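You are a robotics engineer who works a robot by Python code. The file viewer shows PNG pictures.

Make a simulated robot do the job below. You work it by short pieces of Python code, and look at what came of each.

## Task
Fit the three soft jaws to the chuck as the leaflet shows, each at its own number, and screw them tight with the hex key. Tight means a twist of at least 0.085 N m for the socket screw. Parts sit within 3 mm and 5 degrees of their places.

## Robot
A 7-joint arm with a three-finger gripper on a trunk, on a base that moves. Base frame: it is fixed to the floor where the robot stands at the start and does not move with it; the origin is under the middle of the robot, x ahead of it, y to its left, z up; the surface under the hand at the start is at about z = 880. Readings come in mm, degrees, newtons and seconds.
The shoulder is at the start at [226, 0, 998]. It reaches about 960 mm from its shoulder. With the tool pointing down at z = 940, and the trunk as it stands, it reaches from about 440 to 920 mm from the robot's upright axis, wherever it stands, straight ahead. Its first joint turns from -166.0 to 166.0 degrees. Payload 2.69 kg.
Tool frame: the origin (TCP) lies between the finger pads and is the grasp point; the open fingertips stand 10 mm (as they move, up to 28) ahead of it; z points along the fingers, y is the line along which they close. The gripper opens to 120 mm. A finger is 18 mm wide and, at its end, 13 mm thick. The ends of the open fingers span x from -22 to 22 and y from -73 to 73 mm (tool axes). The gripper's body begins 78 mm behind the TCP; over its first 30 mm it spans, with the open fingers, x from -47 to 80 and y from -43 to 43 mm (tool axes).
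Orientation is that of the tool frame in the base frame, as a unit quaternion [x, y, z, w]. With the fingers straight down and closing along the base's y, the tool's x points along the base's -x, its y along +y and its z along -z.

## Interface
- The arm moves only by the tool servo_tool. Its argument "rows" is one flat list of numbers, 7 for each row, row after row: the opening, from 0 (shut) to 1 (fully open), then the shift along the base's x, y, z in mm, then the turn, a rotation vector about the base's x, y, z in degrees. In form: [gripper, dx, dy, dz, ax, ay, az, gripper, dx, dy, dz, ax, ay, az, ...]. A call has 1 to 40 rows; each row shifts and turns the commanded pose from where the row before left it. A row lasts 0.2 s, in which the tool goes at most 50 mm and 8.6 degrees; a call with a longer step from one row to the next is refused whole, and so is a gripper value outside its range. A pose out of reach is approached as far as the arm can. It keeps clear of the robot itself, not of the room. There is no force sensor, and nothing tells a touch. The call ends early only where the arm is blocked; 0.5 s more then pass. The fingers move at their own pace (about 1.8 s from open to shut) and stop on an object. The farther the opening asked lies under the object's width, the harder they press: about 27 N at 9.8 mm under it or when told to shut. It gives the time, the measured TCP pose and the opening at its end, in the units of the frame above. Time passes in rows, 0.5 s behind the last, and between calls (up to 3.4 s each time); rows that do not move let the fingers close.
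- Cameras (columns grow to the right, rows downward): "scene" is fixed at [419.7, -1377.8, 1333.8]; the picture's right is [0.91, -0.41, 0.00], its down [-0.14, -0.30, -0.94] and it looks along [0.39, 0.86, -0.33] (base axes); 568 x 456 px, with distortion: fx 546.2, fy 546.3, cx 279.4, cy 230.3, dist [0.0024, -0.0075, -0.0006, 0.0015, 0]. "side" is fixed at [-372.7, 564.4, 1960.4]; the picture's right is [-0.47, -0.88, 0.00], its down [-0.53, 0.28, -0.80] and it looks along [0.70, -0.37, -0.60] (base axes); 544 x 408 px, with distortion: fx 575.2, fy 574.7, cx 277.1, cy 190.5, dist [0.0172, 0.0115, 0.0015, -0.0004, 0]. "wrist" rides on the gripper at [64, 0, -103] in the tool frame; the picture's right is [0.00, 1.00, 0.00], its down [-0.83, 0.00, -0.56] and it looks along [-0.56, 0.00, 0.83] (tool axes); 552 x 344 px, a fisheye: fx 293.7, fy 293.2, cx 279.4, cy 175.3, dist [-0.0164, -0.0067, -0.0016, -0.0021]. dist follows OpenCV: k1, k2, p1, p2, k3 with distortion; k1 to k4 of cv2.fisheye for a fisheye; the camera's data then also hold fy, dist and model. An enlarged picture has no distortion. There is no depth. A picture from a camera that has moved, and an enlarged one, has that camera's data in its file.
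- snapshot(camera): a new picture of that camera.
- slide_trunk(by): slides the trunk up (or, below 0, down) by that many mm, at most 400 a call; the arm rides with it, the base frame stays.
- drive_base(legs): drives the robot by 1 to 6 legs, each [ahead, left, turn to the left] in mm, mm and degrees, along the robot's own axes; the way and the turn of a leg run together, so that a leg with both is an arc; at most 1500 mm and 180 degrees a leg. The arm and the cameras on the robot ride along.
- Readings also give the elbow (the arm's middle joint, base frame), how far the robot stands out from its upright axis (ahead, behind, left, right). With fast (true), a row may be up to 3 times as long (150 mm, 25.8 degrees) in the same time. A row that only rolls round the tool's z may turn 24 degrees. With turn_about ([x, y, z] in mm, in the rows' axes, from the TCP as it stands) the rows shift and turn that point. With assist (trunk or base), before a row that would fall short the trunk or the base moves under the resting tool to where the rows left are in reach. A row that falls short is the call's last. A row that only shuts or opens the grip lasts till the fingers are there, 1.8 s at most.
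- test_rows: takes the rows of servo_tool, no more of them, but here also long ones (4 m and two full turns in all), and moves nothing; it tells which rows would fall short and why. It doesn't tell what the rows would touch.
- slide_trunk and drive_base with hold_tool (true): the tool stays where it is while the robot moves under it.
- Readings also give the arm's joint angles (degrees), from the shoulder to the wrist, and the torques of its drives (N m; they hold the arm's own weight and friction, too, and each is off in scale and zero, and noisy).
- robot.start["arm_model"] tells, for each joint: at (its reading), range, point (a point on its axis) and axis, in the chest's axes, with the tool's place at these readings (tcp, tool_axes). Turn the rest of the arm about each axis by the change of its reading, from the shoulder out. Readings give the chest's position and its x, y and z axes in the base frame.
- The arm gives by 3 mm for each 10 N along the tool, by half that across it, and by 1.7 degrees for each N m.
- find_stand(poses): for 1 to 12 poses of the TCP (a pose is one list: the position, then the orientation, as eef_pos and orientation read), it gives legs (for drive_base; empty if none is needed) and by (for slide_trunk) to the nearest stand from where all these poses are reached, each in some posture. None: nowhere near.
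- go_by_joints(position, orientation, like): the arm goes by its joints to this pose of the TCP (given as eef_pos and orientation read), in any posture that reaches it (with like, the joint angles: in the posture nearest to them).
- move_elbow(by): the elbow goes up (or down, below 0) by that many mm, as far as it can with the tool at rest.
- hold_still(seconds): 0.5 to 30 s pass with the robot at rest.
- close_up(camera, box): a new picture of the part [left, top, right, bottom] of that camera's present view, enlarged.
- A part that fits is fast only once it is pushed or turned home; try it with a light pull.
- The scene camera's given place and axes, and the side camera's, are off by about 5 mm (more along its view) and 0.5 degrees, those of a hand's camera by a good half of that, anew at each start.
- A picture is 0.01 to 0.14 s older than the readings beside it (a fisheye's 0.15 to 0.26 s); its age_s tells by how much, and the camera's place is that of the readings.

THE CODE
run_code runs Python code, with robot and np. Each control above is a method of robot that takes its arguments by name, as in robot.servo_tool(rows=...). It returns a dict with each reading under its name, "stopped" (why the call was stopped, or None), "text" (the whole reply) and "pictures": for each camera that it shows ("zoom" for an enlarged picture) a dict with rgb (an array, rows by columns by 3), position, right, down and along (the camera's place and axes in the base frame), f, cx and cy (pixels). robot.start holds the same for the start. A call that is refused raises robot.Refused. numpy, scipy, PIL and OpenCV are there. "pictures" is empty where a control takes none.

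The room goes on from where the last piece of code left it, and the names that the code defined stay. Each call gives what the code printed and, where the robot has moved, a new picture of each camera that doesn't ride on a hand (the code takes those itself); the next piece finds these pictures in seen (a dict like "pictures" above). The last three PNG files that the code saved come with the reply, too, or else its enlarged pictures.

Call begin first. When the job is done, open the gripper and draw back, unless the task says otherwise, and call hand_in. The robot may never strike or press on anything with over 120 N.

Request:
begin()

```text
The code runs in /workdir/runs/start0.
clock: 0.0
eef_pos: [571.2, 59.4, 1000.1]
orientation: [0.0, 1.0, 0.0, 0.0]
finger_gap: 120.3
joint angles: [-71.7, 102.5, 57.6, 119.6, 61.5, 110.3, 123.2]
joint torques: [-0.21, 13.38, -8.43, -4.55, 0.03, -0.01, -0.02]
elbow: [361.4, 317.9, 1095.3]
trunk travel left (down, up): [-575.0, 38.0]
robot x, y, heading: [-1.7, 0.2, -0.0]
stands out: [621.0, 306.0, 387.0, 306.0]
chest position: [126.9, -0.4, 998.7]
chest axes: [[1.0, 0.0, 0.0], [0.0, 1.0, 0.0], [0.0, 0.0, 1.0]]
at 0 s; pictures: scene, side
```

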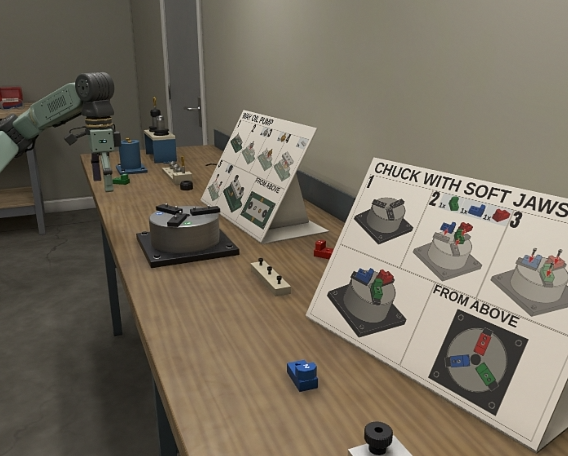

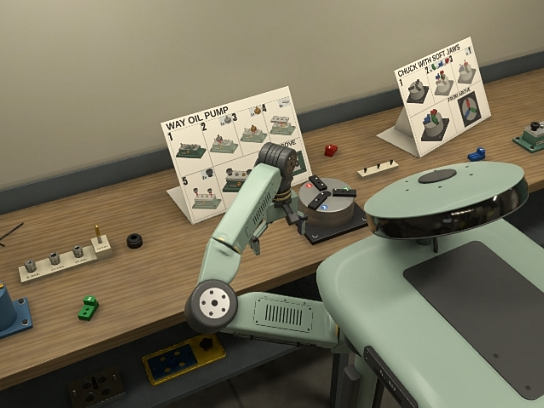

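```python
print(robot.start.keys())
print(robot.start['arm_model'])
from PIL import Image
def save(p,name):
    Image.fromarray(p['rgb']).save(name)
r=robot.close_up(camera='scene',box=[300,150,568,456]); save(r['pictures']['zoom'],'a.png'); print(r['pictures']['zoom']['rgb'].shape)
r=robot.close_up(camera='scene',box=[410,185,568,320]); save(r['pictures']['zoom'],'b.png')
r=robot.close_up(camera='scene',box=[420,300,540,425]); save(r['pictures']['zoom'],'c.png')
print(r['text'])
```

```text
dict_keys(['stopped', 'text', 'clock', 'eef_pos', 'orientation', 'finger_gap', 'joint angles', 'joint torques', 'elbow', 'trunk travel left (down, up)', 'robot x, y, heading', 'stands out', 'chest position', 'chest axes', 'pictures', 'arm_model'])
{'at': [-71.72, 102.53, 57.58, 119.63, 61.53, 110.34, 123.24], 'range': [[-164.0, 164.0], [-66.0, 124.0], [-147.0, 147.0], [2.0, 147.0], [-164.0, 164.0], [-115.0, 115.0], [-172.0, 172.0]], 'point': [[100.0, 0.0, 100.0], [100.0, 0.0, 0.0], [133.1, 100.1, 23.4], [237.3, 320.4, 96.5], [319.2, 252.0, 152.4], [444.9, 59.9, 237.5], [444.9, 59.9, 167.5]], 'axis': [[0.0, 0.0, -1.0], [0.9495, -0.3137, 0.0], [0.3063, 0.9269, 0.2169], [0.5664, 0.0056, -0.8241], [0.5136, -0.7845, 0.3476], [0.8366, 0.5478, 0.0004], [0.0004, 0.0002, -1.0]], 'slides': [False, False, False, False, False, False, False], 'tcp': [445.0, 59.9, 2.1], 'tool_axes': [[-1.0, 0.0004, -0.0004], [0.0004, 1.0, 0.0002], [0.0004, 0.0002, -1.0]]}
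(453, 568, 3)
3.63 times; it has an f, cx and cy of its own
at 0 s; pictures: a.png, b.png, c.png
```

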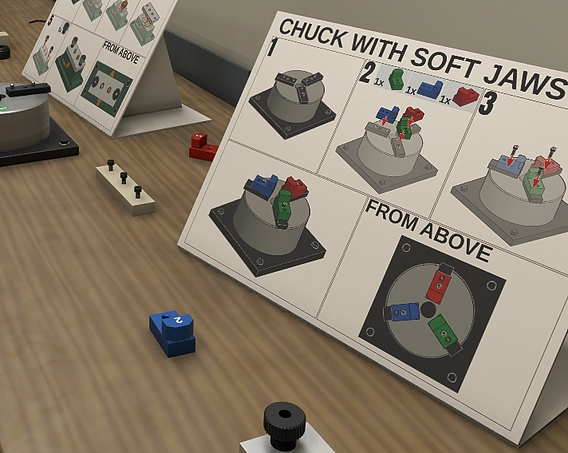

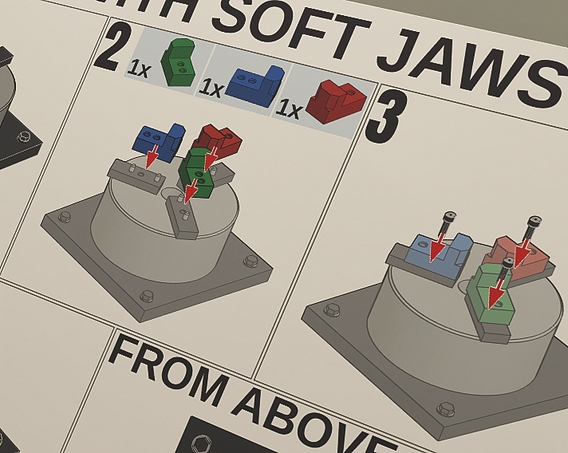

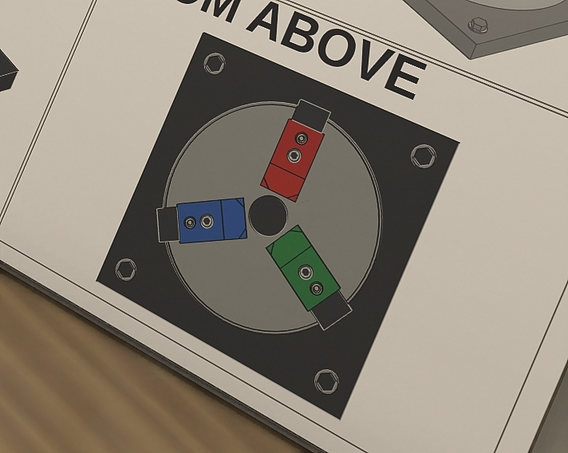

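```python
r=robot.close_up(camera='scene',box=[130,180,250,276]); save(r['pictures']['zoom'],'a.png')
r=robot.close_up(camera='side',box=[285,160,385,250]); save(r['pictures']['zoom'],'b.png')
r=robot.snapshot(camera='wrist'); save(r['pictures']['wrist'],'c.png')
print({k:v for k,v in r['pictures']['wrist'].items() if k!='rgb'})
print(r['text'])
```

```text
{'position': array([ 507.1,   59.4, 1103.7]), 'right': array([-3.7e-03,  1.0e+00,  4.0e-04]), 'down': array([0.8311, 0.0028, 0.556 ]), 'along': array([ 0.556 ,  0.0024, -0.8311]), 'f': 293.7, 'cx': 279.4, 'cy': 175.3, 'fy': 293.2, 'dist': array([-0.0164, -0.0067, -0.0016, -0.0021]), 'model': 'fisheye', 'age_s': 0.24}
taken
at 0 s; pictures: a.png, b.png, c.png
```

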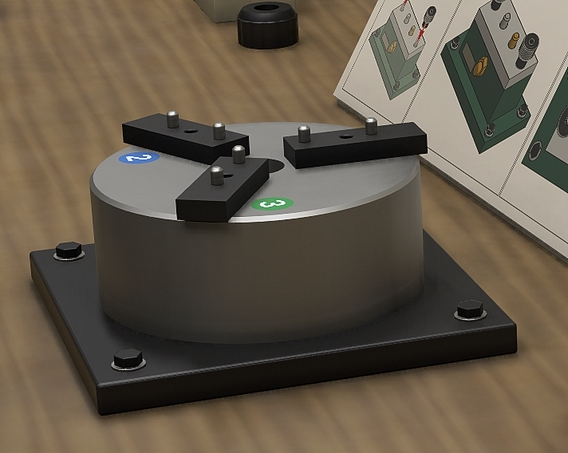

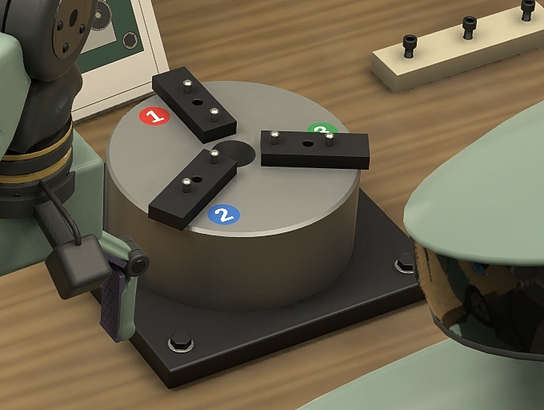

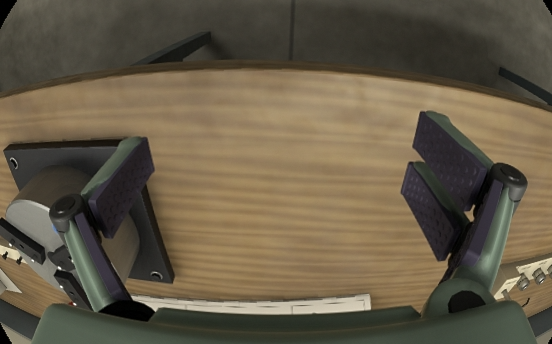

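```python
r=robot.close_up(camera='side',box=[0,200,170,340]); save(r['pictures']['zoom'],'a.png')
r=robot.close_up(camera='side',box=[310,20,544,200]); save(r['pictures']['zoom'],'b.png')
r=robot.close_up(camera='scene',box=[90,90,240,210]); save(r['pictures']['zoom'],'c.png')
```

```text
at 0 s; pictures: a.png, b.png, c.png
```

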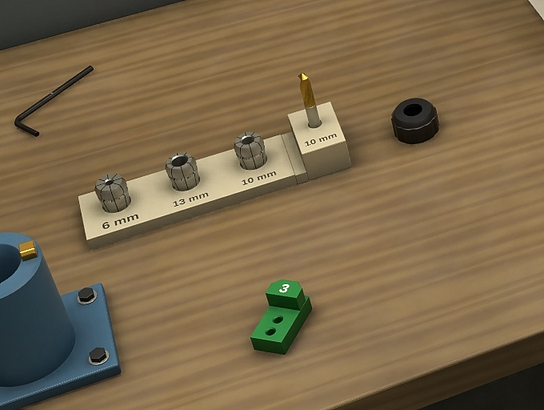

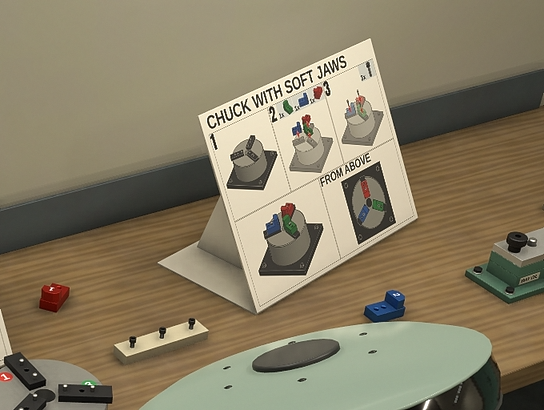

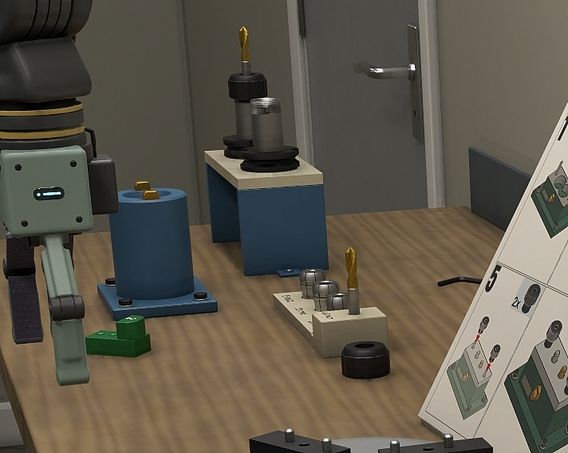

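```python
import cv2, time
from scipy.spatial.transform import Rotation as Rot
np.set_printoptions(precision=2,suppress=True,linewidth=160)
def camR(p): return np.array([p['right'],p['down'],p['along']],float)
def ray(p,uv):
    uv=np.array(uv,float).reshape(-1,1,2)
    K=np.array([[p['f'],0,p['cx']],[0,p.get('fy',p['f']),p['cy']],[0,0,1]])
    d=p.get('dist')
    if d is None: n=(uv[:,0]-[p['cx'],p['cy']])/[p['f'],p.get('fy',p['f'])]
    elif p.get('model')=='fisheye': n=cv2.fisheye.undistortPoints(uv,K,np.array(d,float))[:,0]
    else: n=cv2.undistortPoints(uv,K,np.array(d,float))[:,0]
    v=np.c_[n,np.ones(len(n))]@camR(p)
    return v/np.linalg.norm(v,axis=1)[:,None]
def onz(p,uv,z):
    v=ray(p,uv); o=np.array(p['position'],float)
    t=(z-o[2])/v[:,2]
    return (o+v*t[:,None]).squeeze()
def proj(p,X):
    X=np.array(X,float).reshape(-1,3)
    c=(X-p['position'])@camR(p).T
    K=np.array([[p['f'],0,p['cx']],[0,p.get('fy',p['f']),p['cy']],[0,0,1]])
    d=p.get('dist')
    if d is None: return (c[:,:2]/c[:,2:]*[K[0,0],K[1,1]]+K[:2,2]).squeeze()
    if p.get('model')=='fisheye':
        return cv2.fisheye.projectPoints(c.reshape(-1,1,3),np.zeros(3),np.zeros(3),K,np.array(d,float))[0].squeeze()
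    return cv2.projectPoints(c,np.zeros(3),np.zeros(3),K,np.array(d,float))[0].squeeze()
def tri(obs):
    A=np.zeros((3,3));b=np.zeros(3);L=[]
    for p,uv in obs:
        v=ray(p,uv)[0];o=np.array(p['position'],float)
        M=np.eye(3)-np.outer(v,v);A+=M;b+=M@o;L.append((M,o))
    X=np.linalg.solve(A,b)
    return X,[round(float(np.linalg.norm(M@(X-o))),2) for M,o in L]
sc=robot.start['pictures']['scene']; sd=robot.start['pictures']['side']
print({k:v for k,v in sc.items() if k!='rgb'})
print('green',tri([(sc,(122,180)),(sd,(89,309))]))
print('blue',tri([(sc,(303,376)),(sd,(477,155))]))
print('red',tri([(sc,(322,250)),(sd,(331,151))]))
print('chuck',tri([(sc,(185,214)),(sd,(329,194))]))
print('screw mid',tri([(sc,(270,268)),(sd,(378,164))]))
print('key',onz(sd,[(5,241),(24,222),(0,245)],880))
print('edge',onz(sd,[(0,375),(300,265)],880), onz(sc,[(185,456),(82,155)],880))
print('leaflet1',onz(sd,[(192,222),(166,190)],880), onz(sc,[(262,241),(201,201),(327,232)],880))
print('leaflet2',onz(sc,[(306,316),(543,449)],880),onz(sd,[(421,157),(491,116),(376,136)],880))
```

```text
{'position': array([  419.7, -1377.8,  1333.8]), 'right': array([ 0.91, -0.41,  0.  ]), 'down': array([-0.14, -0.3 , -0.94]), 'along': array([ 0.39,  0.86, -0.33]), 'f': 546.2, 'cx': 279.4, 'cy': 230.3, 'fy': 546.3, 'dist': array([ 0.  , -0.01, -0.  ,  0.  ,  0.  ]), 'model': 'radial', 'age_s': 0.069}
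green (array([680.53, 524.21, 876.28]), [0.69, 0.69])
blue (array([ 728.89, -783.39,  885.12]), [5.92, 5.92])
red (array([ 983.75, -365.59,  885.76]), [2.37, 2.37])
chuck (array([ 717.  , -184.71,  951.35]), [0.54, 0.54])
screw mid (array([ 823.51, -443.42,  901.99]), [4.63, 4.63])
key [[1034.72  669.85  880.  ]
 [1095.22  610.76  880.  ]
 [1023.88  684.08  880.  ]]
edge [[582.07 737.8  880.  ]
 [566.81  -4.49 880.  ]] [[ 529.58 -868.7   880.  ]
 [ 595.33 1015.6   880.  ]]
leaflet1 [[ 866.66  183.89  880.  ]
 [1048.79  198.96  880.  ]] [[ 884.86 -245.8   880.  ]
 [ 850.55  145.59  880.  ]
 [1057.75 -252.88  880.  ]]
leaflet2 [[  810.65  -623.76   880.  ]
 [  915.69 -1029.88   880.  ]] [[  821.61  -619.63   880.  ]
 [  916.07 -1027.66   880.  ]
 [ 1002.06  -565.16   880.  ]]
at 0 s; pictures: none, as the robot has not moved
```

```python
S={'g':1.0,'last':robot.start}
def upd(r):
    if 'eef_pos' in r: S['last']=r
    return r
def pose():
    r=S['last']; return np.array(r['eef_pos'],float),Rot.from_quat(r['orientation'])
def Rdown(yaw=0):  # yaw 0: tool x along base -x
    return Rot.from_euler('z',yaw,degrees=True)*Rot.from_quat([0,1,0,0])
def brief(r):
    p=np.array(r['eef_pos']);R=Rot.from_quat(r['orientation'])
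    e=(R*Rdown(0).inv()).as_euler('zyx',degrees=True)
    print('t',r['clock'],'pos',p,'eul',e,'gap',r['finger_gap'],'stop',r['stopped'],'\n   q',r['joint angles'],'tau',r['joint torques'])
def mkrows(dp,rv,g,step=40,astep=8):
    n=int(max(1,np.ceil(np.linalg.norm(dp)/step),np.ceil(np.linalg.norm(rv)/astep)))
    return [[g,*(np.array(dp)/n),*(np.array(rv)/n)] for _ in range(n)]
def send(rows,**kw):
    r=None
    for i in range(0,len(rows),40):
        r=upd(robot.servo_tool(rows=[float(x) for row in rows[i:i+40] for x in row],**kw))
        if r['stopped']: print('STOPPED',r['text']); break
    return r
def goto(p=None,R=None,g=None,step=40,astep=8,show=True,**kw):
    p0,R0=pose()
    if g is not None: S['g']=g
    dp=np.zeros(3) if p is None else np.array(p,float)-p0
    rv=np.zeros(3) if R is None else (R*R0.inv()).as_rotvec(degrees=True)
    r=send(mkrows(dp,rv,S['g'],step,astep),**kw)
    if show: brief(r)
    return r
def wrist(name=None):
    p=robot.snapshot(camera='wrist')['pictures']['wrist']
    if name: save(p,name)
    return p
def zoom(box,name=None,cam='wrist'):
    p=robot.close_up(camera=cam,box=[int(round(b)) for b in box])['pictures']['zoom']
    if name: save(p,name)
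    return p
r=goto([571,59,1100]); print(r['text'])
r=goto([680,-185,1080],Rdown(0)); 
w=wrist('a.png')
```

```text
t 1.2 pos [ 570.5   58.2 1100.9] eul [ 0.  0. -0.] gap 120.3 stop None 
   q [-73.0, 116.2, 53.2, 106.9, 51.2, 112.7, 129.2] tau [0.1, 11.62, -7.63, -5.38, 0.16, -0.04, -0.09]
clock: 1.2
eef_pos: [570.5, 58.2, 1100.9]
orientation: [0.0, 1.0, 0.0, 0.0]
finger_gap: 120.3
joint angles: [-73.0, 116.2, 53.2, 106.9, 51.2, 112.7, 129.2]
joint torques: [0.1, 11.62, -7.63, -5.38, 0.16, -0.04, -0.09]
elbow: [344.5, 291.9, 1178.0]
joints allow a turn about the tool's z of: [40.0, 0.0]
trunk travel left (down, up): [-575.0, 38.0]
robot x, y, heading: [-1.7, 0.2, -0.0]
stands out: [621.0, 306.0, 365.0, 306.0]
chest position: [125.0, -0.1, 999.4]
chest axes: [[1.0, 0.0, -0.0001], [0.0, 1.0, -0.0001], [0.0001, 0.0001, 1.0]]
t 3.1 pos [ 678.3 -183.2 1078.1] eul [0.11 0.23 0.34] gap 120.3 stop None 
   q [-27.6, 120.6, 73.6, 83.9, 59.7, 107.5, 114.5] tau [-0.3, 15.19, -8.71, -4.59, 0.11, -0.11, -0.05]
at 3 s; pictures: scene, side, a.png
```

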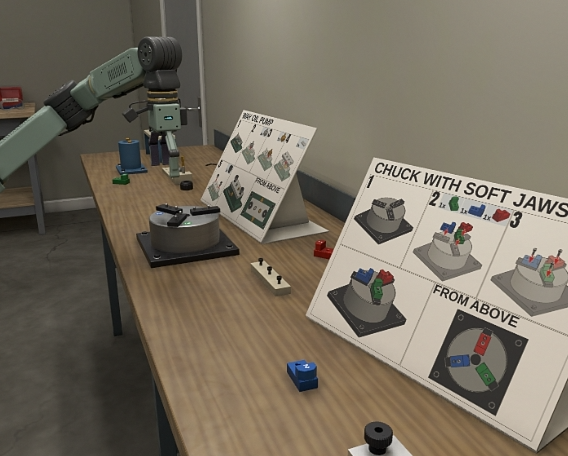

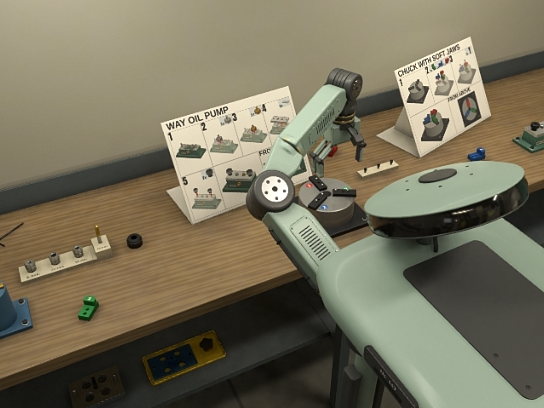

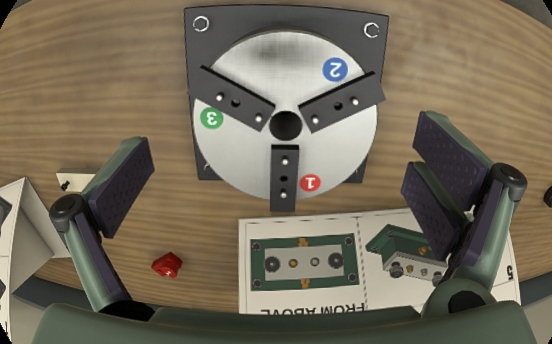

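```python
r=upd(robot.hold_still(seconds=0.5)); brief(r)
w=wrist(); print({k:v for k,v in w.items() if k!='rgb'})
z1=zoom([185,30,395,220],'a.png'); print({k:v for k,v in z1.items() if k!='rgb'}, z1['rgb'].shape)
z2=zoom([290,60,390,140],'b.png')
z3=zoom([240,135,330,215],'c.png')
```

```text
t 3.6 pos [ 678.3 -182.8 1078.1] eul [ 0.  0. -0.] gap 120.3 stop None 
   q [-27.9, 120.6, 73.4, 84.1, 59.8, 107.3, 114.5] tau [-0.6, 15.56, -8.96, -4.6, 0.04, -0.12, -0.04]
{'position': array([ 616. , -183.4, 1182.8]), 'right': array([-0.,  1.,  0.]), 'down': array([0.83, 0.  , 0.55]), 'along': array([ 0.55,  0.  , -0.83]), 'f': 293.7, 'cx': 279.4, 'cy': 175.3, 'fy': 293.2, 'dist': array([-0.02, -0.01, -0.  , -0.  ]), 'model': 'fisheye', 'age_s': 0.251}
{'position': array([ 616. , -183.4, 1182.8]), 'right': array([-0.,  1.,  0.]), 'down': array([0.83, 0.  , 0.55]), 'along': array([ 0.55,  0.  , -0.83]), 'f': 665.7, 'cx': 244.8, 'cy': 414.9, 'age_s': 0.251} (552, 552, 3)
at 4 s; pictures: scene, side, a.png, b.png, c.png
```

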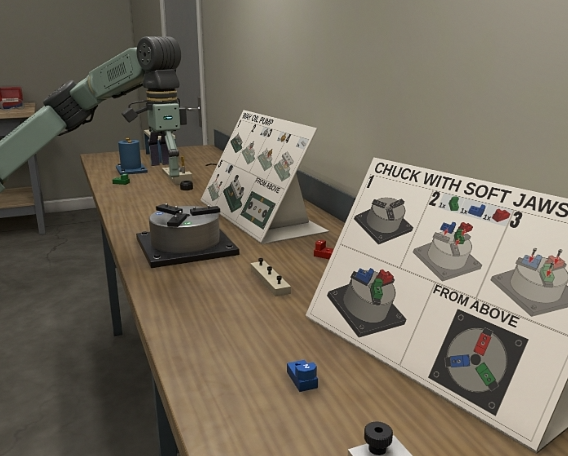

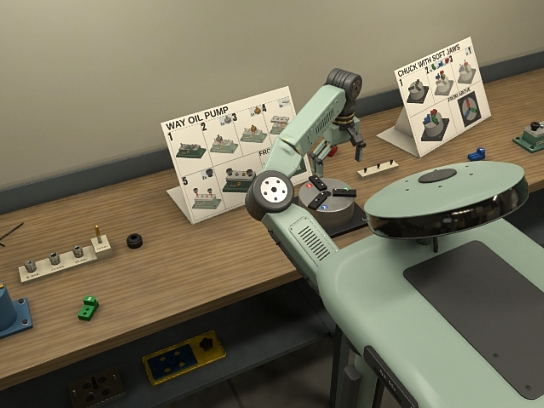

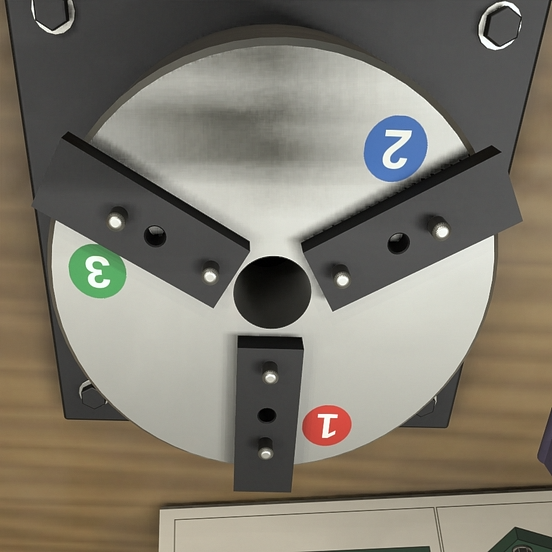

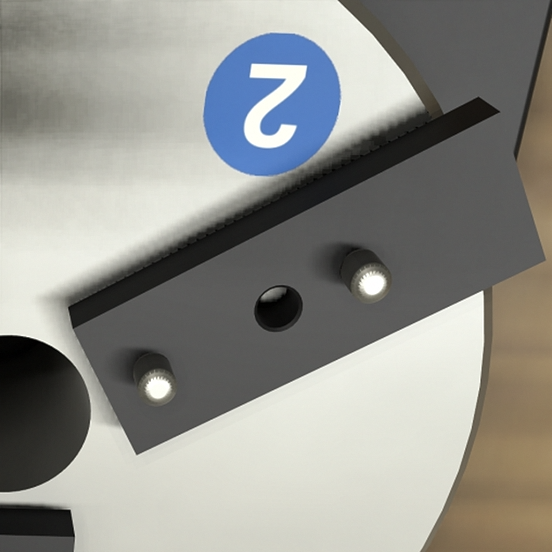

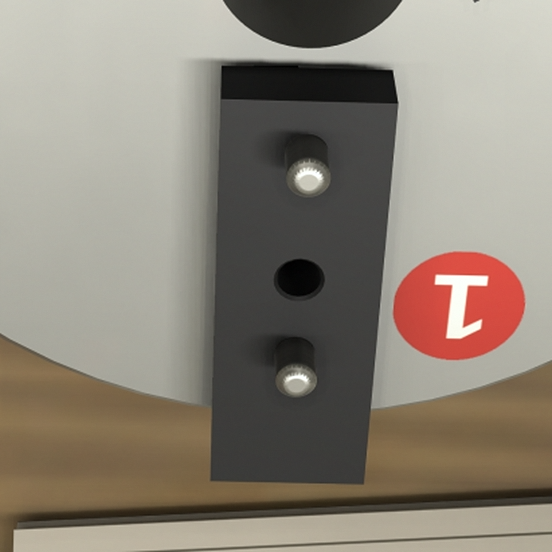

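```python
def camtool(p,r=None):
    r=r or S['last']; R=Rot.from_quat(r['orientation']); 
    return R.inv().apply(np.array(p['position'])-r['eef_pos']), (R.inv().as_matrix()@camR(p).T).T
with np.printoptions(precision=5):
    print(r['text']); print(r['orientation'],r['eef_pos']); print(w['position'],camR(w)); print(camtool(w))
    for i in range(2):
        r=upd(robot.hold_still(seconds=0.5)); w=wrist(); print(r['eef_pos'],r['orientation'],w['position'],w['along'])
    for i in range(3):
        r=send([[1,0,0,0,0,0,0]]); w=wrist(); print(r['eef_pos'],r['orientation'],w['position'],w['along'], r['pictures'].keys())
```

```text
clock: 3.6
eef_pos: [678.3, -182.8, 1078.1]
orientation: [0.0, 1.0, 0.0, 0.0]
finger_gap: 120.3
joint angles: [-27.9, 120.6, 73.4, 84.1, 59.8, 107.3, 114.5]
joint torques: [-0.6, 15.56, -8.96, -4.6, 0.04, -0.12, -0.04]
elbow: [509.9, 112.5, 1190.5]
trunk travel left (down, up): [-575.0, 38.0]
robot x, y, heading: [-1.7, 0.2, -0.0]
stands out: [727.0, 306.0, 306.0, 306.0]
chest position: [124.9, -0.2, 999.0]
chest axes: [[1.0, 0.0, 0.0], [0.0, 1.0, 0.0], [0.0, 0.0, 1.0]]
[0.0, 1.0, 0.0, 0.0] [678.3, -182.8, 1078.1]
[ 616.  -183.4 1182.8] [[-0.0049  1.      0.0003]
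 [ 0.833   0.0038  0.5533]
 [ 0.5533  0.003  -0.833 ]]
(array([  62.3,   -0.6, -104.7]), array([[ 0.0049,  1.    , -0.0003],
       [-0.833 ,  0.0038, -0.5533],
       [-0.5533,  0.003 ,  0.833 ]]))
[678.3, -182.8, 1078.1] [0.0, 1.0, 0.0, 0.0] [ 616.  -183.4 1182.8] [ 0.5533  0.0026 -0.833 ]
[678.3, -182.8, 1078.1] [0.0, 1.0, 0.0, 0.0] [ 616.  -183.4 1182.8] [ 0.5532  0.0027 -0.833 ]
[678.3, -182.8, 1078.1] [0.0, 1.0, 0.0, 0.0] [ 616.  -183.4 1182.8] [ 0.5533  0.0027 -0.833 ] dict_keys([])
[678.3, -182.8, 1078.1] [0.0, 1.0, 0.0, 0.0] [ 616.  -183.4 1182.8] [ 0.5532  0.0028 -0.833 ] dict_keys([])
[678.3, -182.8, 1078.1] [0.0, 1.0, 0.0, 0.0] [ 616.  -183.4 1182.8] [ 0.5533  0.0027 -0.833 ] dict_keys([])
at 5 s; pictures: scene, side
```

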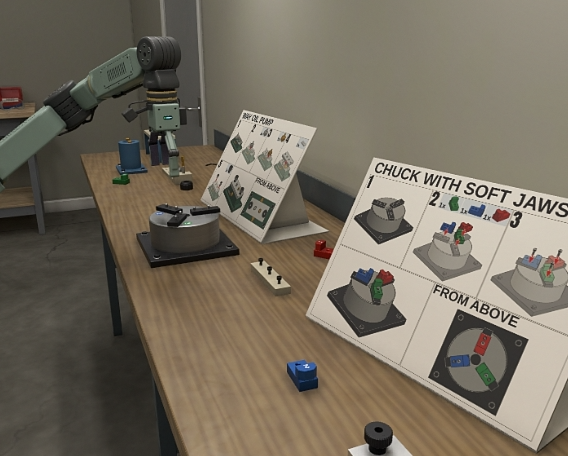

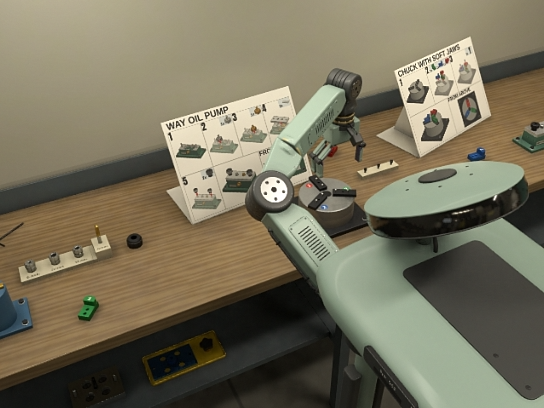

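```python
CAMOFF=np.array([64,0,-103.])
def settle(t=0.5):
    return upd(robot.hold_still(seconds=t))
def zoomat(X,half,name=None,w=None):
    w=w or wrist(); u=proj(w,X)
    return zoom([u[0]-half,u[1]-half,u[0]+half,u[1]+half],name)
def Rt(yaw,pitch=0,roll=0):
    # pitch about tool y, roll about tool x
    return Rdown(yaw)*Rot.from_euler('yx',[pitch,roll],degrees=True)
C0=np.array([717,-182,948.])
views=[]
def calview():
    r=settle(); w=wrist(); u=proj(w,C0)
    d=np.linalg.norm(C0-w['position']); h=min(135,85/d*294)
    z=zoom([max(0,u[0]-h),max(0,u[1]-h),min(552,u[0]+h),min(344,u[1]+h)])
    views.append((r,w,z)); 
    with np.printoptions(precision=4): print(r['eef_pos'],r['orientation'],camtool(w)[0],r['joint angles'])
calview()
for yaw,pitch,z in [(0,0,1040),(-45,0,1040),(45,0,1040),(90,0,1040),(135,0,1040),(180,0,1040)]:
    R=Rt(yaw,pitch); p=C0*[1,1,0]+[0,0,z]+R.apply([45,0,0])
    r=goto(p,R,show=False)
    calview()
def montage(ims,name,cols=3,size=368):
    rows=(len(ims)+cols-1)//cols
    M=Image.new('RGB',(cols*size,rows*size))
    for i,a in enumerate(ims):
        im=Image.fromarray(a); im.thumbnail((size,size)); M.paste(im,((i%cols)*size,(i//cols)*size))
    M.save(name)
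montage([v[2]['rgb'] for v in views],'a.png',4,276)
```

```text
[678.3, -182.8, 1078.1] [0.0, 1.0, 0.0, 0.0] [  62.3   -0.6 -104.7] [-27.9, 120.6, 73.4, 84.2, 59.8, 107.3, 114.5]
[672.5, -182.3, 1040.5] [0.0, 1.0, 0.0, 0.0] [  62.5    0.  -103.1] [-29.9, 117.8, 74.2, 90.6, 61.2, 103.6, 111.9]
[686.4, -149.9, 1040.4] [0.383, 0.924, 0.0, 0.001] [  65.0029   -0.9425 -103.921 ] [-31.7, 111.7, 68.7, 90.3, 66.8, 109.5, 158.2]
[684.2, -214.8, 1039.4] [-0.383, 0.924, 0.0, -0.001] [  62.4194    0.1111 -104.9848] [-24.0, 118.3, 77.2, 85.3, 61.9, 103.4, 66.9]
[718.1, -225.2, 1040.8] [-0.706, 0.708, 0.0, 0.002] [  65.1054   -0.6779 -103.7833] [-19.1, 119.6, 82.5, 76.8, 62.3, 103.0, 27.3]
[747.7, -214.6, 1041.0] [0.924, -0.381, 0.002, 0.001] [  65.9336    0.3844 -102.1067] [-17.6, 119.0, 84.6, 70.6, 63.8, 103.5, -12.8]
[763.8, -182.0, 1038.6] [1.0, -0.001, -0.002, 0.0] [  64.087     0.2714 -103.5572] [-20.6, 119.7, 86.3, 69.6, 62.6, 103.1, -53.1]
at 19 s; pictures: scene, side, a.png
```

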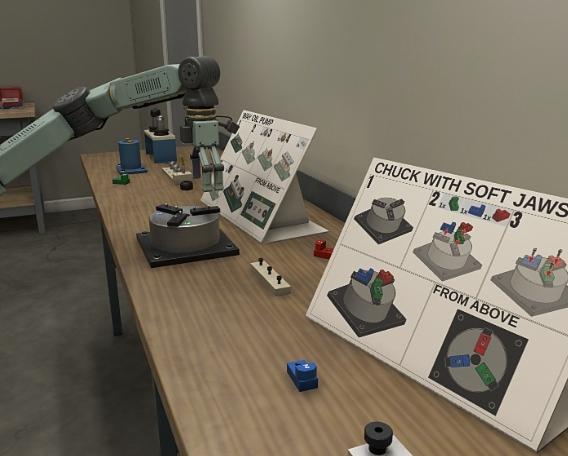

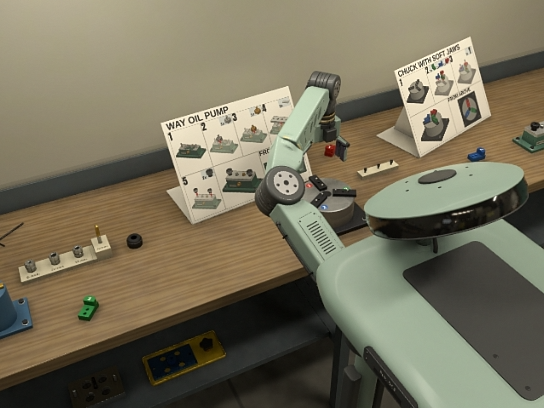

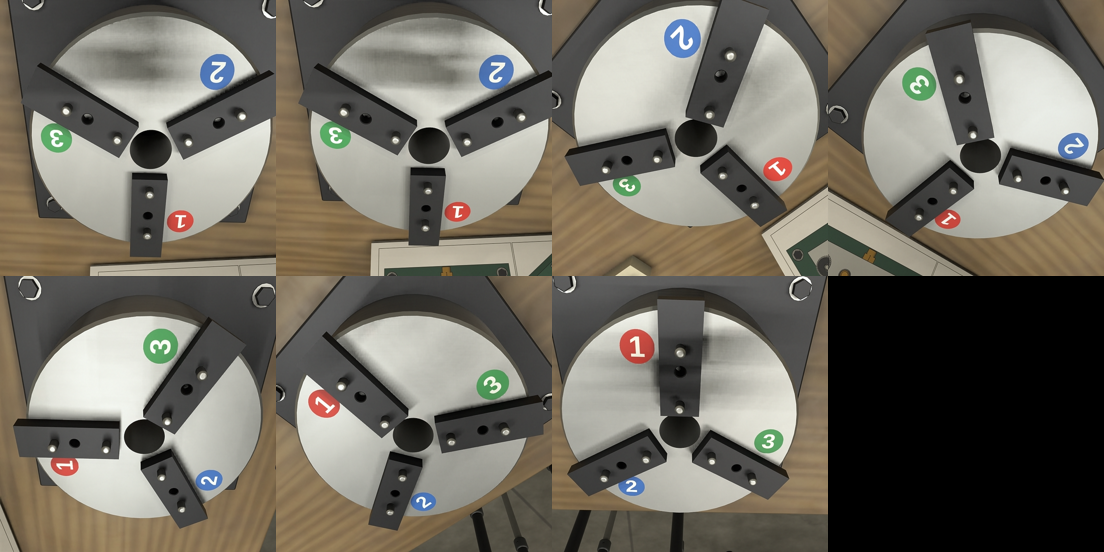

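```python
from scipy.ndimage import map_coordinates, gaussian_filter1d
from scipy.optimize import least_squares
def samp(p,X,gray=False):
    sh=X.shape[:-1]; u=proj(p,X.reshape(-1,3)).reshape(-1,2)
    im=p['rgb'].astype(float)
    out=np.stack([map_coordinates(im[...,c],[u[:,1],u[:,0]],order=1,mode='constant',cval=np.nan) for c in range(3)],-1).reshape(*sh,3)
    return out.mean(-1) if gray else out
def rect(p,c,half,n=500):
    # top view: picture right = +x, up = +y
    t=np.linspace(-half,half,n); gx,gy=np.meshgrid(t,-t)
    X=np.stack([c[0]+gx,c[1]+gy,np.full_like(gx,c[2])],-1)
    return np.nan_to_num(samp(p,X)).astype(np.uint8)
def fitcirc(p,c,r,f,search=2.0,iters=2,fixr=False,angs=None,e1=(1,0,0),e2=(0,1,0)):
    # f(rgb)-> value that rises outward across the edge
    c=np.array(c,float); e1=np.array(e1,float); e2=np.array(e2,float)
    a=np.radians(np.arange(0,360,4) if angs is None else angs)
    for it in range(iters):
        s=np.arange(-search,search,0.04)
        D=np.cos(a)[:,None]*e1+np.sin(a)[:,None]*e2
        X=c+D[:,None,:]*(r+s)[None,:,None]
        v=np.nan_to_num(f(samp(p,X))); g=gaussian_filter1d(v,4,axis=1,order=1)
        k=g.argmax(1); st=g.max(1); ok=(st>0.35*np.percentile(st,70))&(k>2)&(k<len(s)-3)
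        P=(np.c_[np.cos(a),np.sin(a)]*(r+s[k])[:,None])[ok]
        fn=(lambda q:np.hypot(*(P-q[:2]).T)-(r if fixr else q[2]))
        o=least_squares(fn,[0,0,r],loss='cauchy',f_scale=0.1)
        c=c+o.x[0]*e1+o.x[1]*e2; 
        if not fixr: r=o.x[2]
        res=fn(o.x) ; search=max(search*0.5,0.6)
    return c,r,float(np.mean(abs(res)<0.2)*ok.mean())
gray=lambda x:x.mean(-1)
z=views[0][2]
z1pts={'hole1':(267,414),'hole2':(399,243),'hole3':(155,236),'red':(327,425),'blue':(395,148),'green':(97,271),'c':(272,292)}
z6=views[6][2]
print(z6['rgb'].shape)
z6pts={'hole1':(256,191),'hole2':(139,379),'hole3':(369,384),'red':(170,141),'blue':(159,420),'green':(434,330),'c':(256,312)}
F0={}
for k in z1pts:
    F0[k],e=tri([(z1,z1pts[k]),(z6,z6pts[k])]); print(k,F0[k],e)
montage([rect(v[2],[F0['c'][0],F0['c'][1],F0['hole1'][2]],80) for v in views[1:]],'a.png',3,368)
```

```text
(552, 552, 3)
hole1 [ 759.76 -174.93  965.65] [1.0, 1.0]
hole2 [ 690.6  -132.56  966.51] [0.92, 0.92]
hole3 [ 688.79 -213.67  966.59] [0.99, 0.99]
red [ 771.36 -149.56  956.02] [0.95, 0.95]
blue [ 662.72 -135.41  956.71] [0.68, 0.68]
green [ 705.08 -236.56  956.46] [0.91, 0.91]
c [ 712.51 -173.89  956.76] [0.92, 0.92]
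at 19 s; pictures: a.png
```

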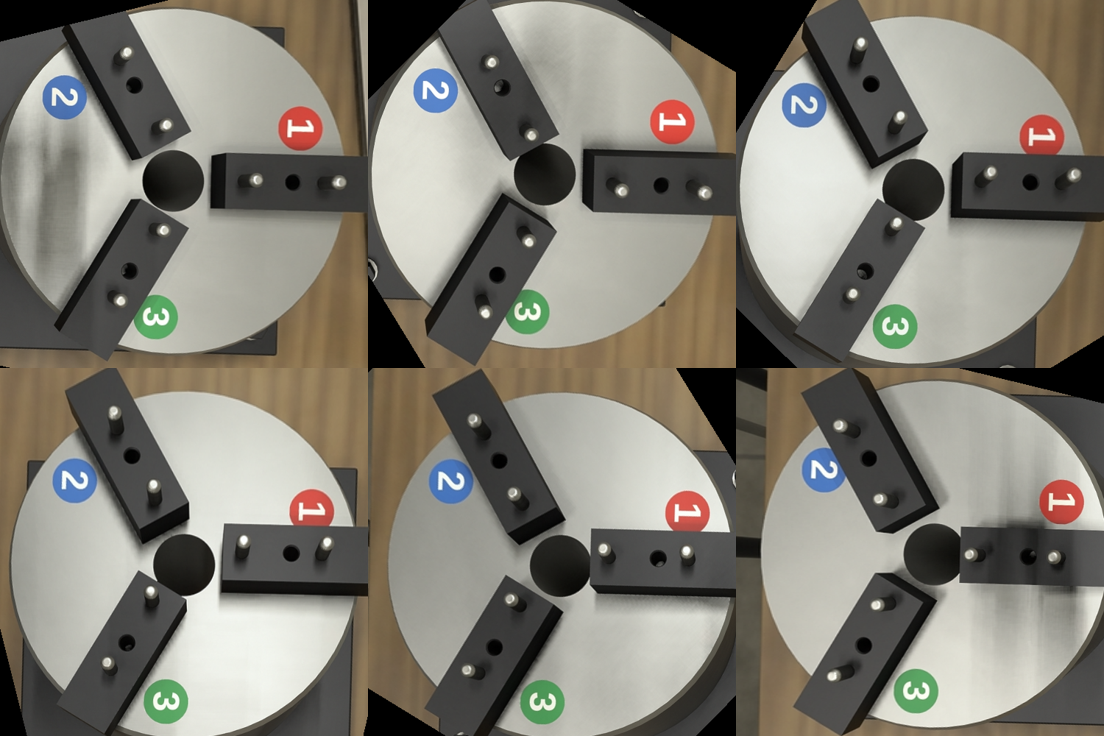

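```python
sat=lambda x:-(x.max(-1)-x.min(-1))
obs=[]
for i,(r,w,z) in enumerate(views):
    for k,X in F0.items():
        if k.startswith('hole'): c,rr,q=fitcirc(z,X,3.5,gray,2.5,3)
        elif k=='c': c,rr,q=fitcirc(z,X,12.5,gray,3,3)
        else: c,rr,q=fitcirc(z,X,9,sat,3,3)
        print(i,k,c,round(rr,2),round(q,2))
        if q>0.5: obs.append((i,k,proj(z,c)))
keys=list(F0)
RC0=np.array([[0,1,0],[-0.8311,0,-0.556],[-0.556,0,0.8311]]); RC0/=np.linalg.norm(RC0,axis=1)[:,None]
def corr(p,m):
    Rc=camR(p); q=dict(p)
    Rn=Rot.from_rotvec(m[3:6],degrees=True).as_matrix()@Rc
    q['position']=np.array(p['position'])+Rc.T@m[:3]
    q['right'],q['down'],q['along']=Rn
    return q
def resid(x,useeef=False):
    m=x[:6];P=x[6:].reshape(-1,3);out=[]
    for i,k,uv in obs:
        r,w,z=views[i]
        if useeef:
            z=dict(z); R=Rot.from_quat(r['orientation']); z['position']=r['eef_pos']+R.apply(CAMOFF); z['right'],z['down'],z['along']=R.apply(RC0)
        q=corr(z,m); X=P[keys.index(k)]
        out+=list((proj(q,X)-uv)/q['f']*np.linalg.norm(X-q['position']))
    return np.r_[out,m[:3]*0.03,m[3:]*0.3]
for ue in (False,True):
    o=least_squares(resid,np.r_[np.zeros(6),np.array([F0[k] for k in keys]).ravel()],args=(ue,))
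    print(ue,o.x[:6],np.std(o.fun[:-6])); print(o.x[6:].reshape(-1,3))
    rs=o.fun[:-6].reshape(-1,2)
    for i in range(len(views)): print(i,rs[[j for j,ob in enumerate(obs) if ob[0]==i]].mean(0))
```

```text
0 hole1 [ 759.86 -174.35  965.65] 3.3 0.7
0 hole2 [ 690.67 -132.13  966.51] 3.73 1.0
0 hole3 [ 688.53 -212.99  966.59] 3.75 1.0
0 red [ 771.52 -149.08  956.02] 10.15 1.0
0 blue [ 663.   -134.91  956.71] 10.15 1.0
0 green [ 704.9  -235.79  956.46] 10.04 0.9
0 c [ 712.84 -173.22  956.76] 14.13 1.0
1 hole1 [ 759.73 -173.27  965.65] 3.23 0.82
1 hole2 [ 690.62 -131.11  966.51] 3.68 1.0
1 hole3 [ 688.46 -211.7   966.59] 3.74 1.0
1 red [ 771.53 -147.99  956.02] 10.14 1.0
1 blue [ 663.04 -133.9   956.71] 10.11 1.0
1 green [ 704.81 -234.44  956.46] 10.02 0.81
1 c [ 712.7  -172.07  956.76] 14.1 1.0
2 hole1 [ 760.01 -174.43  965.65] 3.28 0.8
2 hole2 [ 690.6  -131.88  966.51] 3.75 1.0
2 hole3 [ 688.58 -213.08  966.59] 3.7 1.0
2 red [ 771.71 -149.17  956.02] 10.2 1.0
2 blue [ 662.9  -134.7   956.71] 10.16 1.0
2 green [ 704.87 -236.08  956.46] 10.03 0.78
2 c [ 712.87 -172.98  956.76] 14.18 0.87
3 hole1 [ 760.46 -173.42  965.65] 3.29 0.73
3 hole2 [ 691.01 -130.85  966.51] 3.69 1.0
3 hole3 [ 688.5  -212.13  966.59] 3.73 1.0
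3 red [ 772.37 -147.76  956.02] 10.24 0.79
3 blue [ 663.16 -133.67  956.71] 10.18 1.0
3 green [ 704.8  -234.9   956.46] 10.12 1.0
3 c [ 713.11 -172.4   956.76] 14.2 0.82
4 hole1 [ 759.32 -174.41  965.65] 3.71 1.0
4 hole2 [ 689.96 -132.59  966.51] 3.69 0.97
4 hole3 [ 687.77 -213.84  966.59] 3.71 1.0
4 red [ 770.83 -149.08  956.02] 10.23 0.72
4 blue [ 662.23 -135.5   956.71] 10.16 1.0
4 green [ 703.93 -236.43  956.46] 10.1 1.0
4 c [ 712.31 -174.08  956.76] 14.16 0.86
5 hole1 [ 758.78 -176.73  965.65] 3.74 1.0
5 hole2 [ 689.9  -134.53  966.51] 3.68 0.89
5 hole3 [ 687.91 -215.68  966.59] 3.68 1.0
5 red [ 770.33 -151.32  956.02] 10.22 0.81
5 blue [ 662.23 -137.3   956.71] 10.16 1.0
5 green [ 703.93 -238.24  956.46] 10.05 1.0
5 c [ 712.44 -175.94  956.76] 14.14 0.89
6 hole1 [ 759.63 -175.9   965.65] 3.73 0.89
6 hole2 [ 691.16 -133.49  966.51] 3.27 0.84
6 hole3 [ 688.6  -214.51  966.59] 3.7 1.0
6 red [ 771.26 -150.47  956.02] 10.22 1.0
6 blue [ 662.79 -136.    956.71] 10.2 0.77
6 green [ 704.66 -237.24  956.46] 9.99 1.0
6 c [ 713.35 -174.59  956.76] 14.17 0.81
False [ 0.81 -3.16  7.24 -0.17  0.59 -1.29] 0.5353684298798502
[[ 759.66 -176.09  959.24]
 [ 692.29 -132.29  959.6 ]
 [ 688.06 -212.65  959.77]
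 [ 771.77 -151.3   949.79]
 [ 664.63 -134.35  950.03]
 [ 703.56 -235.59  949.94]
 [ 713.35 -173.71  949.6 ]]
0 [ 0.21 -0.02]
1 [-0.67  0.09]
2 [0.71 0.39]
3 [ 0.14 -1.09]
4 [ 0.27 -0.07]
5 [-0.92  0.73]
6 [ 0.25 -0.02]
True [-0.11  1.12  5.8  -0.16  0.12 -0.74] 0.6420798314802817
[[ 757.77 -175.44  967.12]
 [ 691.95 -133.39  967.6 ]
 [ 688.32 -211.58  967.76]
 [ 769.4  -151.21  957.97]
 [ 665.07 -135.64  958.34]
 [ 703.53 -233.75  958.18]
 [ 712.68 -173.5   957.84]]
0 [-0.07  0.1 ]
1 [-0.36  0.6 ]
2 [-0.42 -0.67]
3 [0.77 1.05]
4 [ 0.58 -0.59]
5 [-0.68 -1.12]
6 [0.18 0.63]
at 19 s; pictures: none, as the robot has not moved
```

```python
S['cp'],S['cR']=pose(); S['cR']=Rdown(180)
def goto(p=None,R=None,g=None,step=40,astep=8,show=True,pad=0,**kw):
    p0,R0=S['cp'],S['cR']
    if g is not None: S['g']=g
    dp=np.zeros(3) if p is None else np.array(p,float)-p0
    rv=np.zeros(3) if R is None else (R*R0.inv()).as_rotvec(degrees=True)
    r=send(mkrows(dp,rv,S['g'],step,astep)+[[S['g'],0,0,0,0,0,0]]*pad,**kw)
    if r['stopped'] or 'short' in r['text']:
        print(r['text']); S['cp'],S['cR']=pose()
    else:
        S['cp']=p0+dp; S['cR']=Rot.from_rotvec(rv,degrees=True)*R0
    if show: brief(r)
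    return r
C0=np.array([713,-174,953.])
cmds={}
for yaw,pitch,roll,off,z in [(180,0,0,40,1010),(150,0,0,80,1090),(120,15,0,20,1030),(90,-15,0,40,1030),(90,0,15,40,1040),(90,0,-15,40,1040),(60,0,0,20,1005),(60,0,0,80,1090),(30,-20,0,40,1040),(0,-30,0,30,1050),(0,10,0,30,1020),(0,0,15,40,1040),(0,0,-15,40,1040),(0,0,0,20,1005)]:
    R=Rt(yaw,pitch,roll); p=C0*[1,1,0]+[0,0,z]+Rdown(yaw).apply([off,0,0])
    r=goto(p,R,show=False)
    calview(); cmds[len(views)-1]=(S['cp'].copy(),S['cR'])
    print('    cmd err',np.array(S['last']['eef_pos'])-S['cp'],(pose()[1]*S['cR'].inv()).as_rotvec(degrees=True))
montage([v[2]['rgb'] for v in views[7:]],'a.png',5,220)
```

```text
[753.2, -174.2, 1009.6] [1.0, -0.001, -0.002, 0.0] [  64.487     0.4706 -103.6588] [-24.4, 116.8, 84.5, 77.0, 64.5, 100.7, -56.2]
    cmd err [ 0.2 -0.2 -0.4] [ 0.    0.23 -0.11]
[782.8, -213.5, 1089.8] [0.966, -0.259, -0.002, 0.002] [  65.459     0.166  -102.9859] [-8.2, 119.5, 84.5, 50.8, 68.8, 112.3, -18.3]
    cmd err [ 0.52  0.5  -0.2 ] [-0.16  0.28 -0.02]
[722.7, -190.4, 1031.4] [0.858, -0.497, 0.111, 0.066] [  65.8013    0.2713 -101.9471] [-33.5, 110.3, 70.1, 91.9, 69.2, 93.1, -5.2]
    cmd err [-0.3   0.92  1.4 ] [ 0.06  0.22 -0.19]
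[711.1, -213.9, 1030.3] [0.702, -0.7, -0.094, -0.089] [  66.2109   -0.8098 -103.6771] [-12.1, 117.8, 84.6, 74.2, 70.4, 115.6, 25.7]
    cmd err [-1.9  0.1  0.3] [-0.13  0.38  0.21]
[712.0, -213.2, 1040.2] [0.701, -0.701, 0.09, -0.093] [  64.8671   -0.1055 -102.9976] [-26.2, 116.2, 73.3, 93.1, 76.7, 99.1, 18.8]
    cmd err [-1.   0.8  0.2] [0.24 0.13 0.03]
[712.3, -214.9, 1040.4] [-0.7, 0.702, 0.092, -0.094] [  64.9472   -1.4601 -103.35  ] [-14.1, 113.9, 81.3, 64.6, 57.6, 115.4, 29.8]
    cmd err [-0.7 -0.9  0.4] [-0.18  0.11 -0.14]
[701.3, -192.8, 1006.1] [-0.501, 0.865, 0.001, -0.002] [  63.8186   -1.9535 -103.4513] [-25.9, 111.7, 75.5, 87.6, 68.0, 104.5, 52.6]
    cmd err [-1.7  -1.48  1.1 ] [-0.02  0.26  0.16]
[671.9, -243.9, 1089.2] [-0.501, 0.865, 0.001, -0.002] [  64.3425   -0.6385 -103.7451] [-16.9, 119.2, 72.9, 77.8, 62.9, 110.8, 49.4]
    cmd err [-1.1  -0.62 -0.8 ] [-0.02  0.26  0.16]
[678.8, -194.2, 1039.7] [-0.255, 0.952, 0.045, 0.166] [  65.5139   -0.0749 -103.6145] [-25.9, 118.1, 72.5, 99.3, 78.4, 107.1, 74.1]
    cmd err [ 0.44 -0.2  -0.3 ] [-0.05  0.2   0.  ]
[681.2, -173.7, 1049.6] [0.002, 0.965, 0.0, 0.261] [  62.4913   -0.7488 -102.8171] [-37.0, 113.7, 63.9, 112.7, 87.8, 98.3, 100.8]
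    cmd err [-1.8  0.3 -0.4] [ 0.06 -0.27 -0.22]
[682.8, -173.0, 1021.5] [0.002, 0.996, 0.001, -0.088] [  62.6398   -2.0009 -101.3909] [-25.5, 109.9, 73.4, 83.2, 61.5, 112.3, 113.2]
    cmd err [-0.2  1.   1.5] [ 0.09  0.1  -0.24]
[671.0, -173.4, 1041.4] [0.002, 0.992, -0.13, -0.001] [  62.7519   -1.1026 -102.071 ] [-36.2, 106.2, 63.4, 96.1, 63.7, 99.6, 110.4]
    cmd err [-2.   0.6  1.4] [ 0.07  0.08 -0.24]
[672.2, -175.1, 1039.5] [-0.001, 0.991, 0.131, 0.0] [  63.7262    0.6578 -104.3293] [-22.0, 119.2, 78.7, 86.6, 66.3, 115.7, 111.0]
    cmd err [-0.8 -1.1 -0.5] [ 0.06 -0.01  0.11]
[690.6, -175.2, 1006.6] [0.0, 1.0, 0.002, -0.001] [  61.3051    0.1102 -102.478 ] [-29.3, 111.8, 74.6, 91.1, 67.0, 104.1, 112.4]
    cmd err [-2.4 -1.2  1.6] [0.23 0.11 0.  ]
at 42 s; pictures: scene, side, a.png
```

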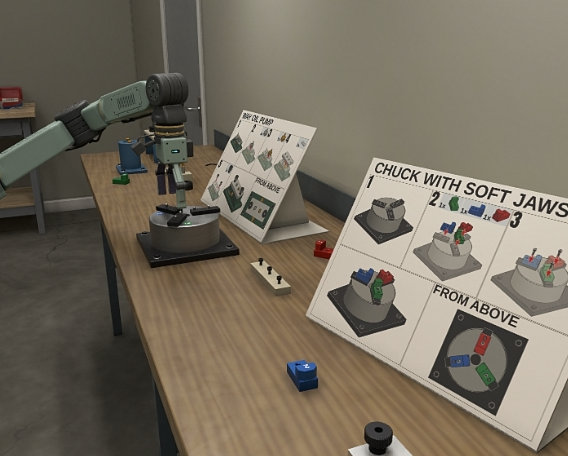

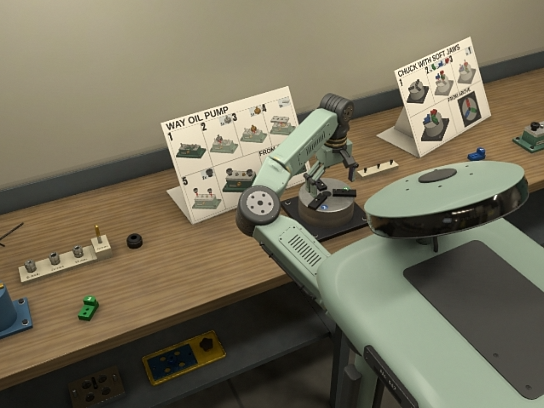

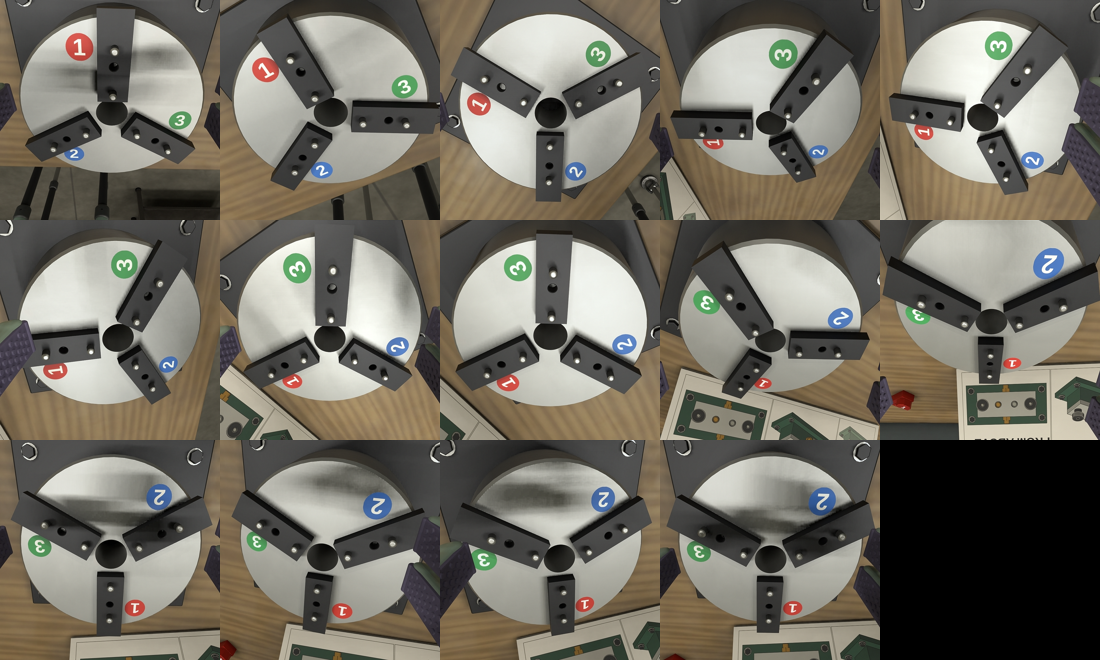

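```python
obs=[]
for i,(r,w,z) in enumerate(views):
    for k,X in F0.items():
        if k.startswith('hole'): c,rr,q=fitcirc(z,X,3.6,gray,3,3); good=q>0.8 and rr>3.55 and rr<3.9
        elif k=='c': c,rr,q=fitcirc(z,X,14,gray,4,3); good=q>0.7
        else: c,rr,q=fitcirc(z,X,10,sat,4,3); good=q>0.7
        if good: obs.append((i,k,proj(z,c)))
print(len(obs),[sum(o[0]==i for o in obs) for i in range(len(views))])
def camfrom(i,mode):
    r,w,z=views[i]
    if mode=='cam': return z
    z=dict(z)
    if mode=='eef': P,R=np.array(r['eef_pos']),Rot.from_quat(r['orientation'])
    else: P,R=cmds[i]
    z['position']=P+R.apply(CAMOFF); z['right'],z['down'],z['along']=R.apply(RC0); return z
def resid(x,mode,ob):
    m=x[:6];P=x[6:].reshape(-1,3);out=[]
    for i,k,uv in ob:
        q=corr(camfrom(i,mode),m); X=P[keys.index(k)]
        out+=list((proj(q,X)-uv)/q['f']*np.linalg.norm(X-q['position']))
    return np.r_[out,m[:3]*0.03,m[3:]*0.3]
sol={}
for mode in ('cam','eef','cmd'):
    ob=[o for o in obs if mode!='cmd' or o[0] in cmds]
    o=least_squares(resid,np.r_[np.zeros(6),np.array([F0[k] for k in keys]).ravel()],args=(mode,ob))
    sol[mode]=o.x
    print(mode,o.x[:6],np.std(o.fun[:-6])); print(o.x[6:].reshape(-1,3))
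    rs=o.fun[:-6].reshape(-1,2)
    print(np.array([rs[[j for j,b in enumerate(ob) if b[0]==i]].mean(0) for i in sorted(set(b[0] for b in ob))]).T)
print(np.array([views[i][1]['position']-cmds[i][1].apply(CAMOFF)-cmds[i][0] for i in cmds]).T)
```

```text
124 [6, 6, 6, 6, 7, 6, 6, 6, 6, 7, 5, 7, 6, 7, 7, 6, 3, 5, 6, 5, 5]
cam [-1.22  0.78  5.26 -0.13 -0.05 -0.34] 0.524002053463504
[[ 759.15 -175.67  967.61]
 [ 692.06 -133.92  967.44]
 [ 689.69 -212.67  967.3 ]
 [ 770.33 -150.98  957.86]
 [ 665.28 -136.59  958.07]
 [ 705.3  -234.77  957.66]
 [ 713.69 -174.04  957.62]]
[[ 0.15 -0.82  0.82 -0.35 -0.24 -1.35  0.22 -0.07  0.62 -0.06 -0.3  -0.31  0.56  0.84 -0.05  0.02 -0.55  0.14  0.41  0.18 -0.2 ]
 [-0.14  0.39  0.71 -0.91 -0.08  0.42 -0.34 -0.13  0.73  0.57  0.3  -0.39 -0.31  0.02 -0.66  0.45 -1.12 -0.49  0.69  0.03 -0.22]]
eef [-2.   -0.11  3.12  0.07 -0.47 -0.22] 0.6334421873879631
[[ 758.65 -174.59  966.8 ]
 [ 690.86 -133.01  967.43]
 [ 688.42 -212.4   967.05]
 [ 770.11 -149.95  957.33]
 [ 663.68 -135.48  957.67]
 [ 704.18 -234.64  957.39]
 [ 712.73 -173.33  956.98]]
[[-0.19 -0.46 -0.43  0.52  0.25 -1.1  -0.14 -0.23  0.25  0.59 -0.6  -0.1   0.1  -0.01  0.24  0.5  -0.07 -0.8   0.03  1.11  0.35]
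 [ 0.64  0.95 -0.44  1.32 -0.28 -1.    0.55  0.39  0.68 -0.22 -0.66 -1.15 -0.01  0.78 -0.1  -0.96 -0.2  -1.21  0.25 -0.29  0.85]]
cmd [-2.46  1.81  4.17 -0.28 -0.57 -0.25] 0.4302684053157637
[[ 759.13 -174.95  969.36]
 [ 692.54 -133.61  969.03]
 [ 690.1  -211.82  968.85]
 [ 770.12 -150.32  959.32]
 [ 665.62 -136.17  959.43]
 [ 705.67 -233.74  959.24]
 [ 713.8  -173.43  959.1 ]]
[[ 0.2  -0.35 -0.37  0.71 -0.42  0.01  0.05  0.47 -0.45  0.03  0.32  0.25  0.32 -0.58]
 [-0.42  0.68  0.41 -0.19  0.22 -0.71 -0.24 -0.62  0.07 -0.01  0.13  0.28  0.19  0.31]]
[[ 1.1   2.19  0.82 -0.2  -0.64  0.84  0.7  -0.1  -0.67 -0.67  1.04 -0.5  -0.5   0.5 ]
 [-0.8  -0.1  -1.13 -2.02 -0.5  -1.6  -2.35 -1.29 -1.02 -0.1  -1.   -0.56 -1.04 -1.5 ]
 [ 0.   -0.4   0.75  0.57  0.01  0.51  1.7   0.1   0.1  -0.3  -0.25  0.91  0.91  1.2 ]]
at 42 s; pictures: none, as the robot has not moved
```

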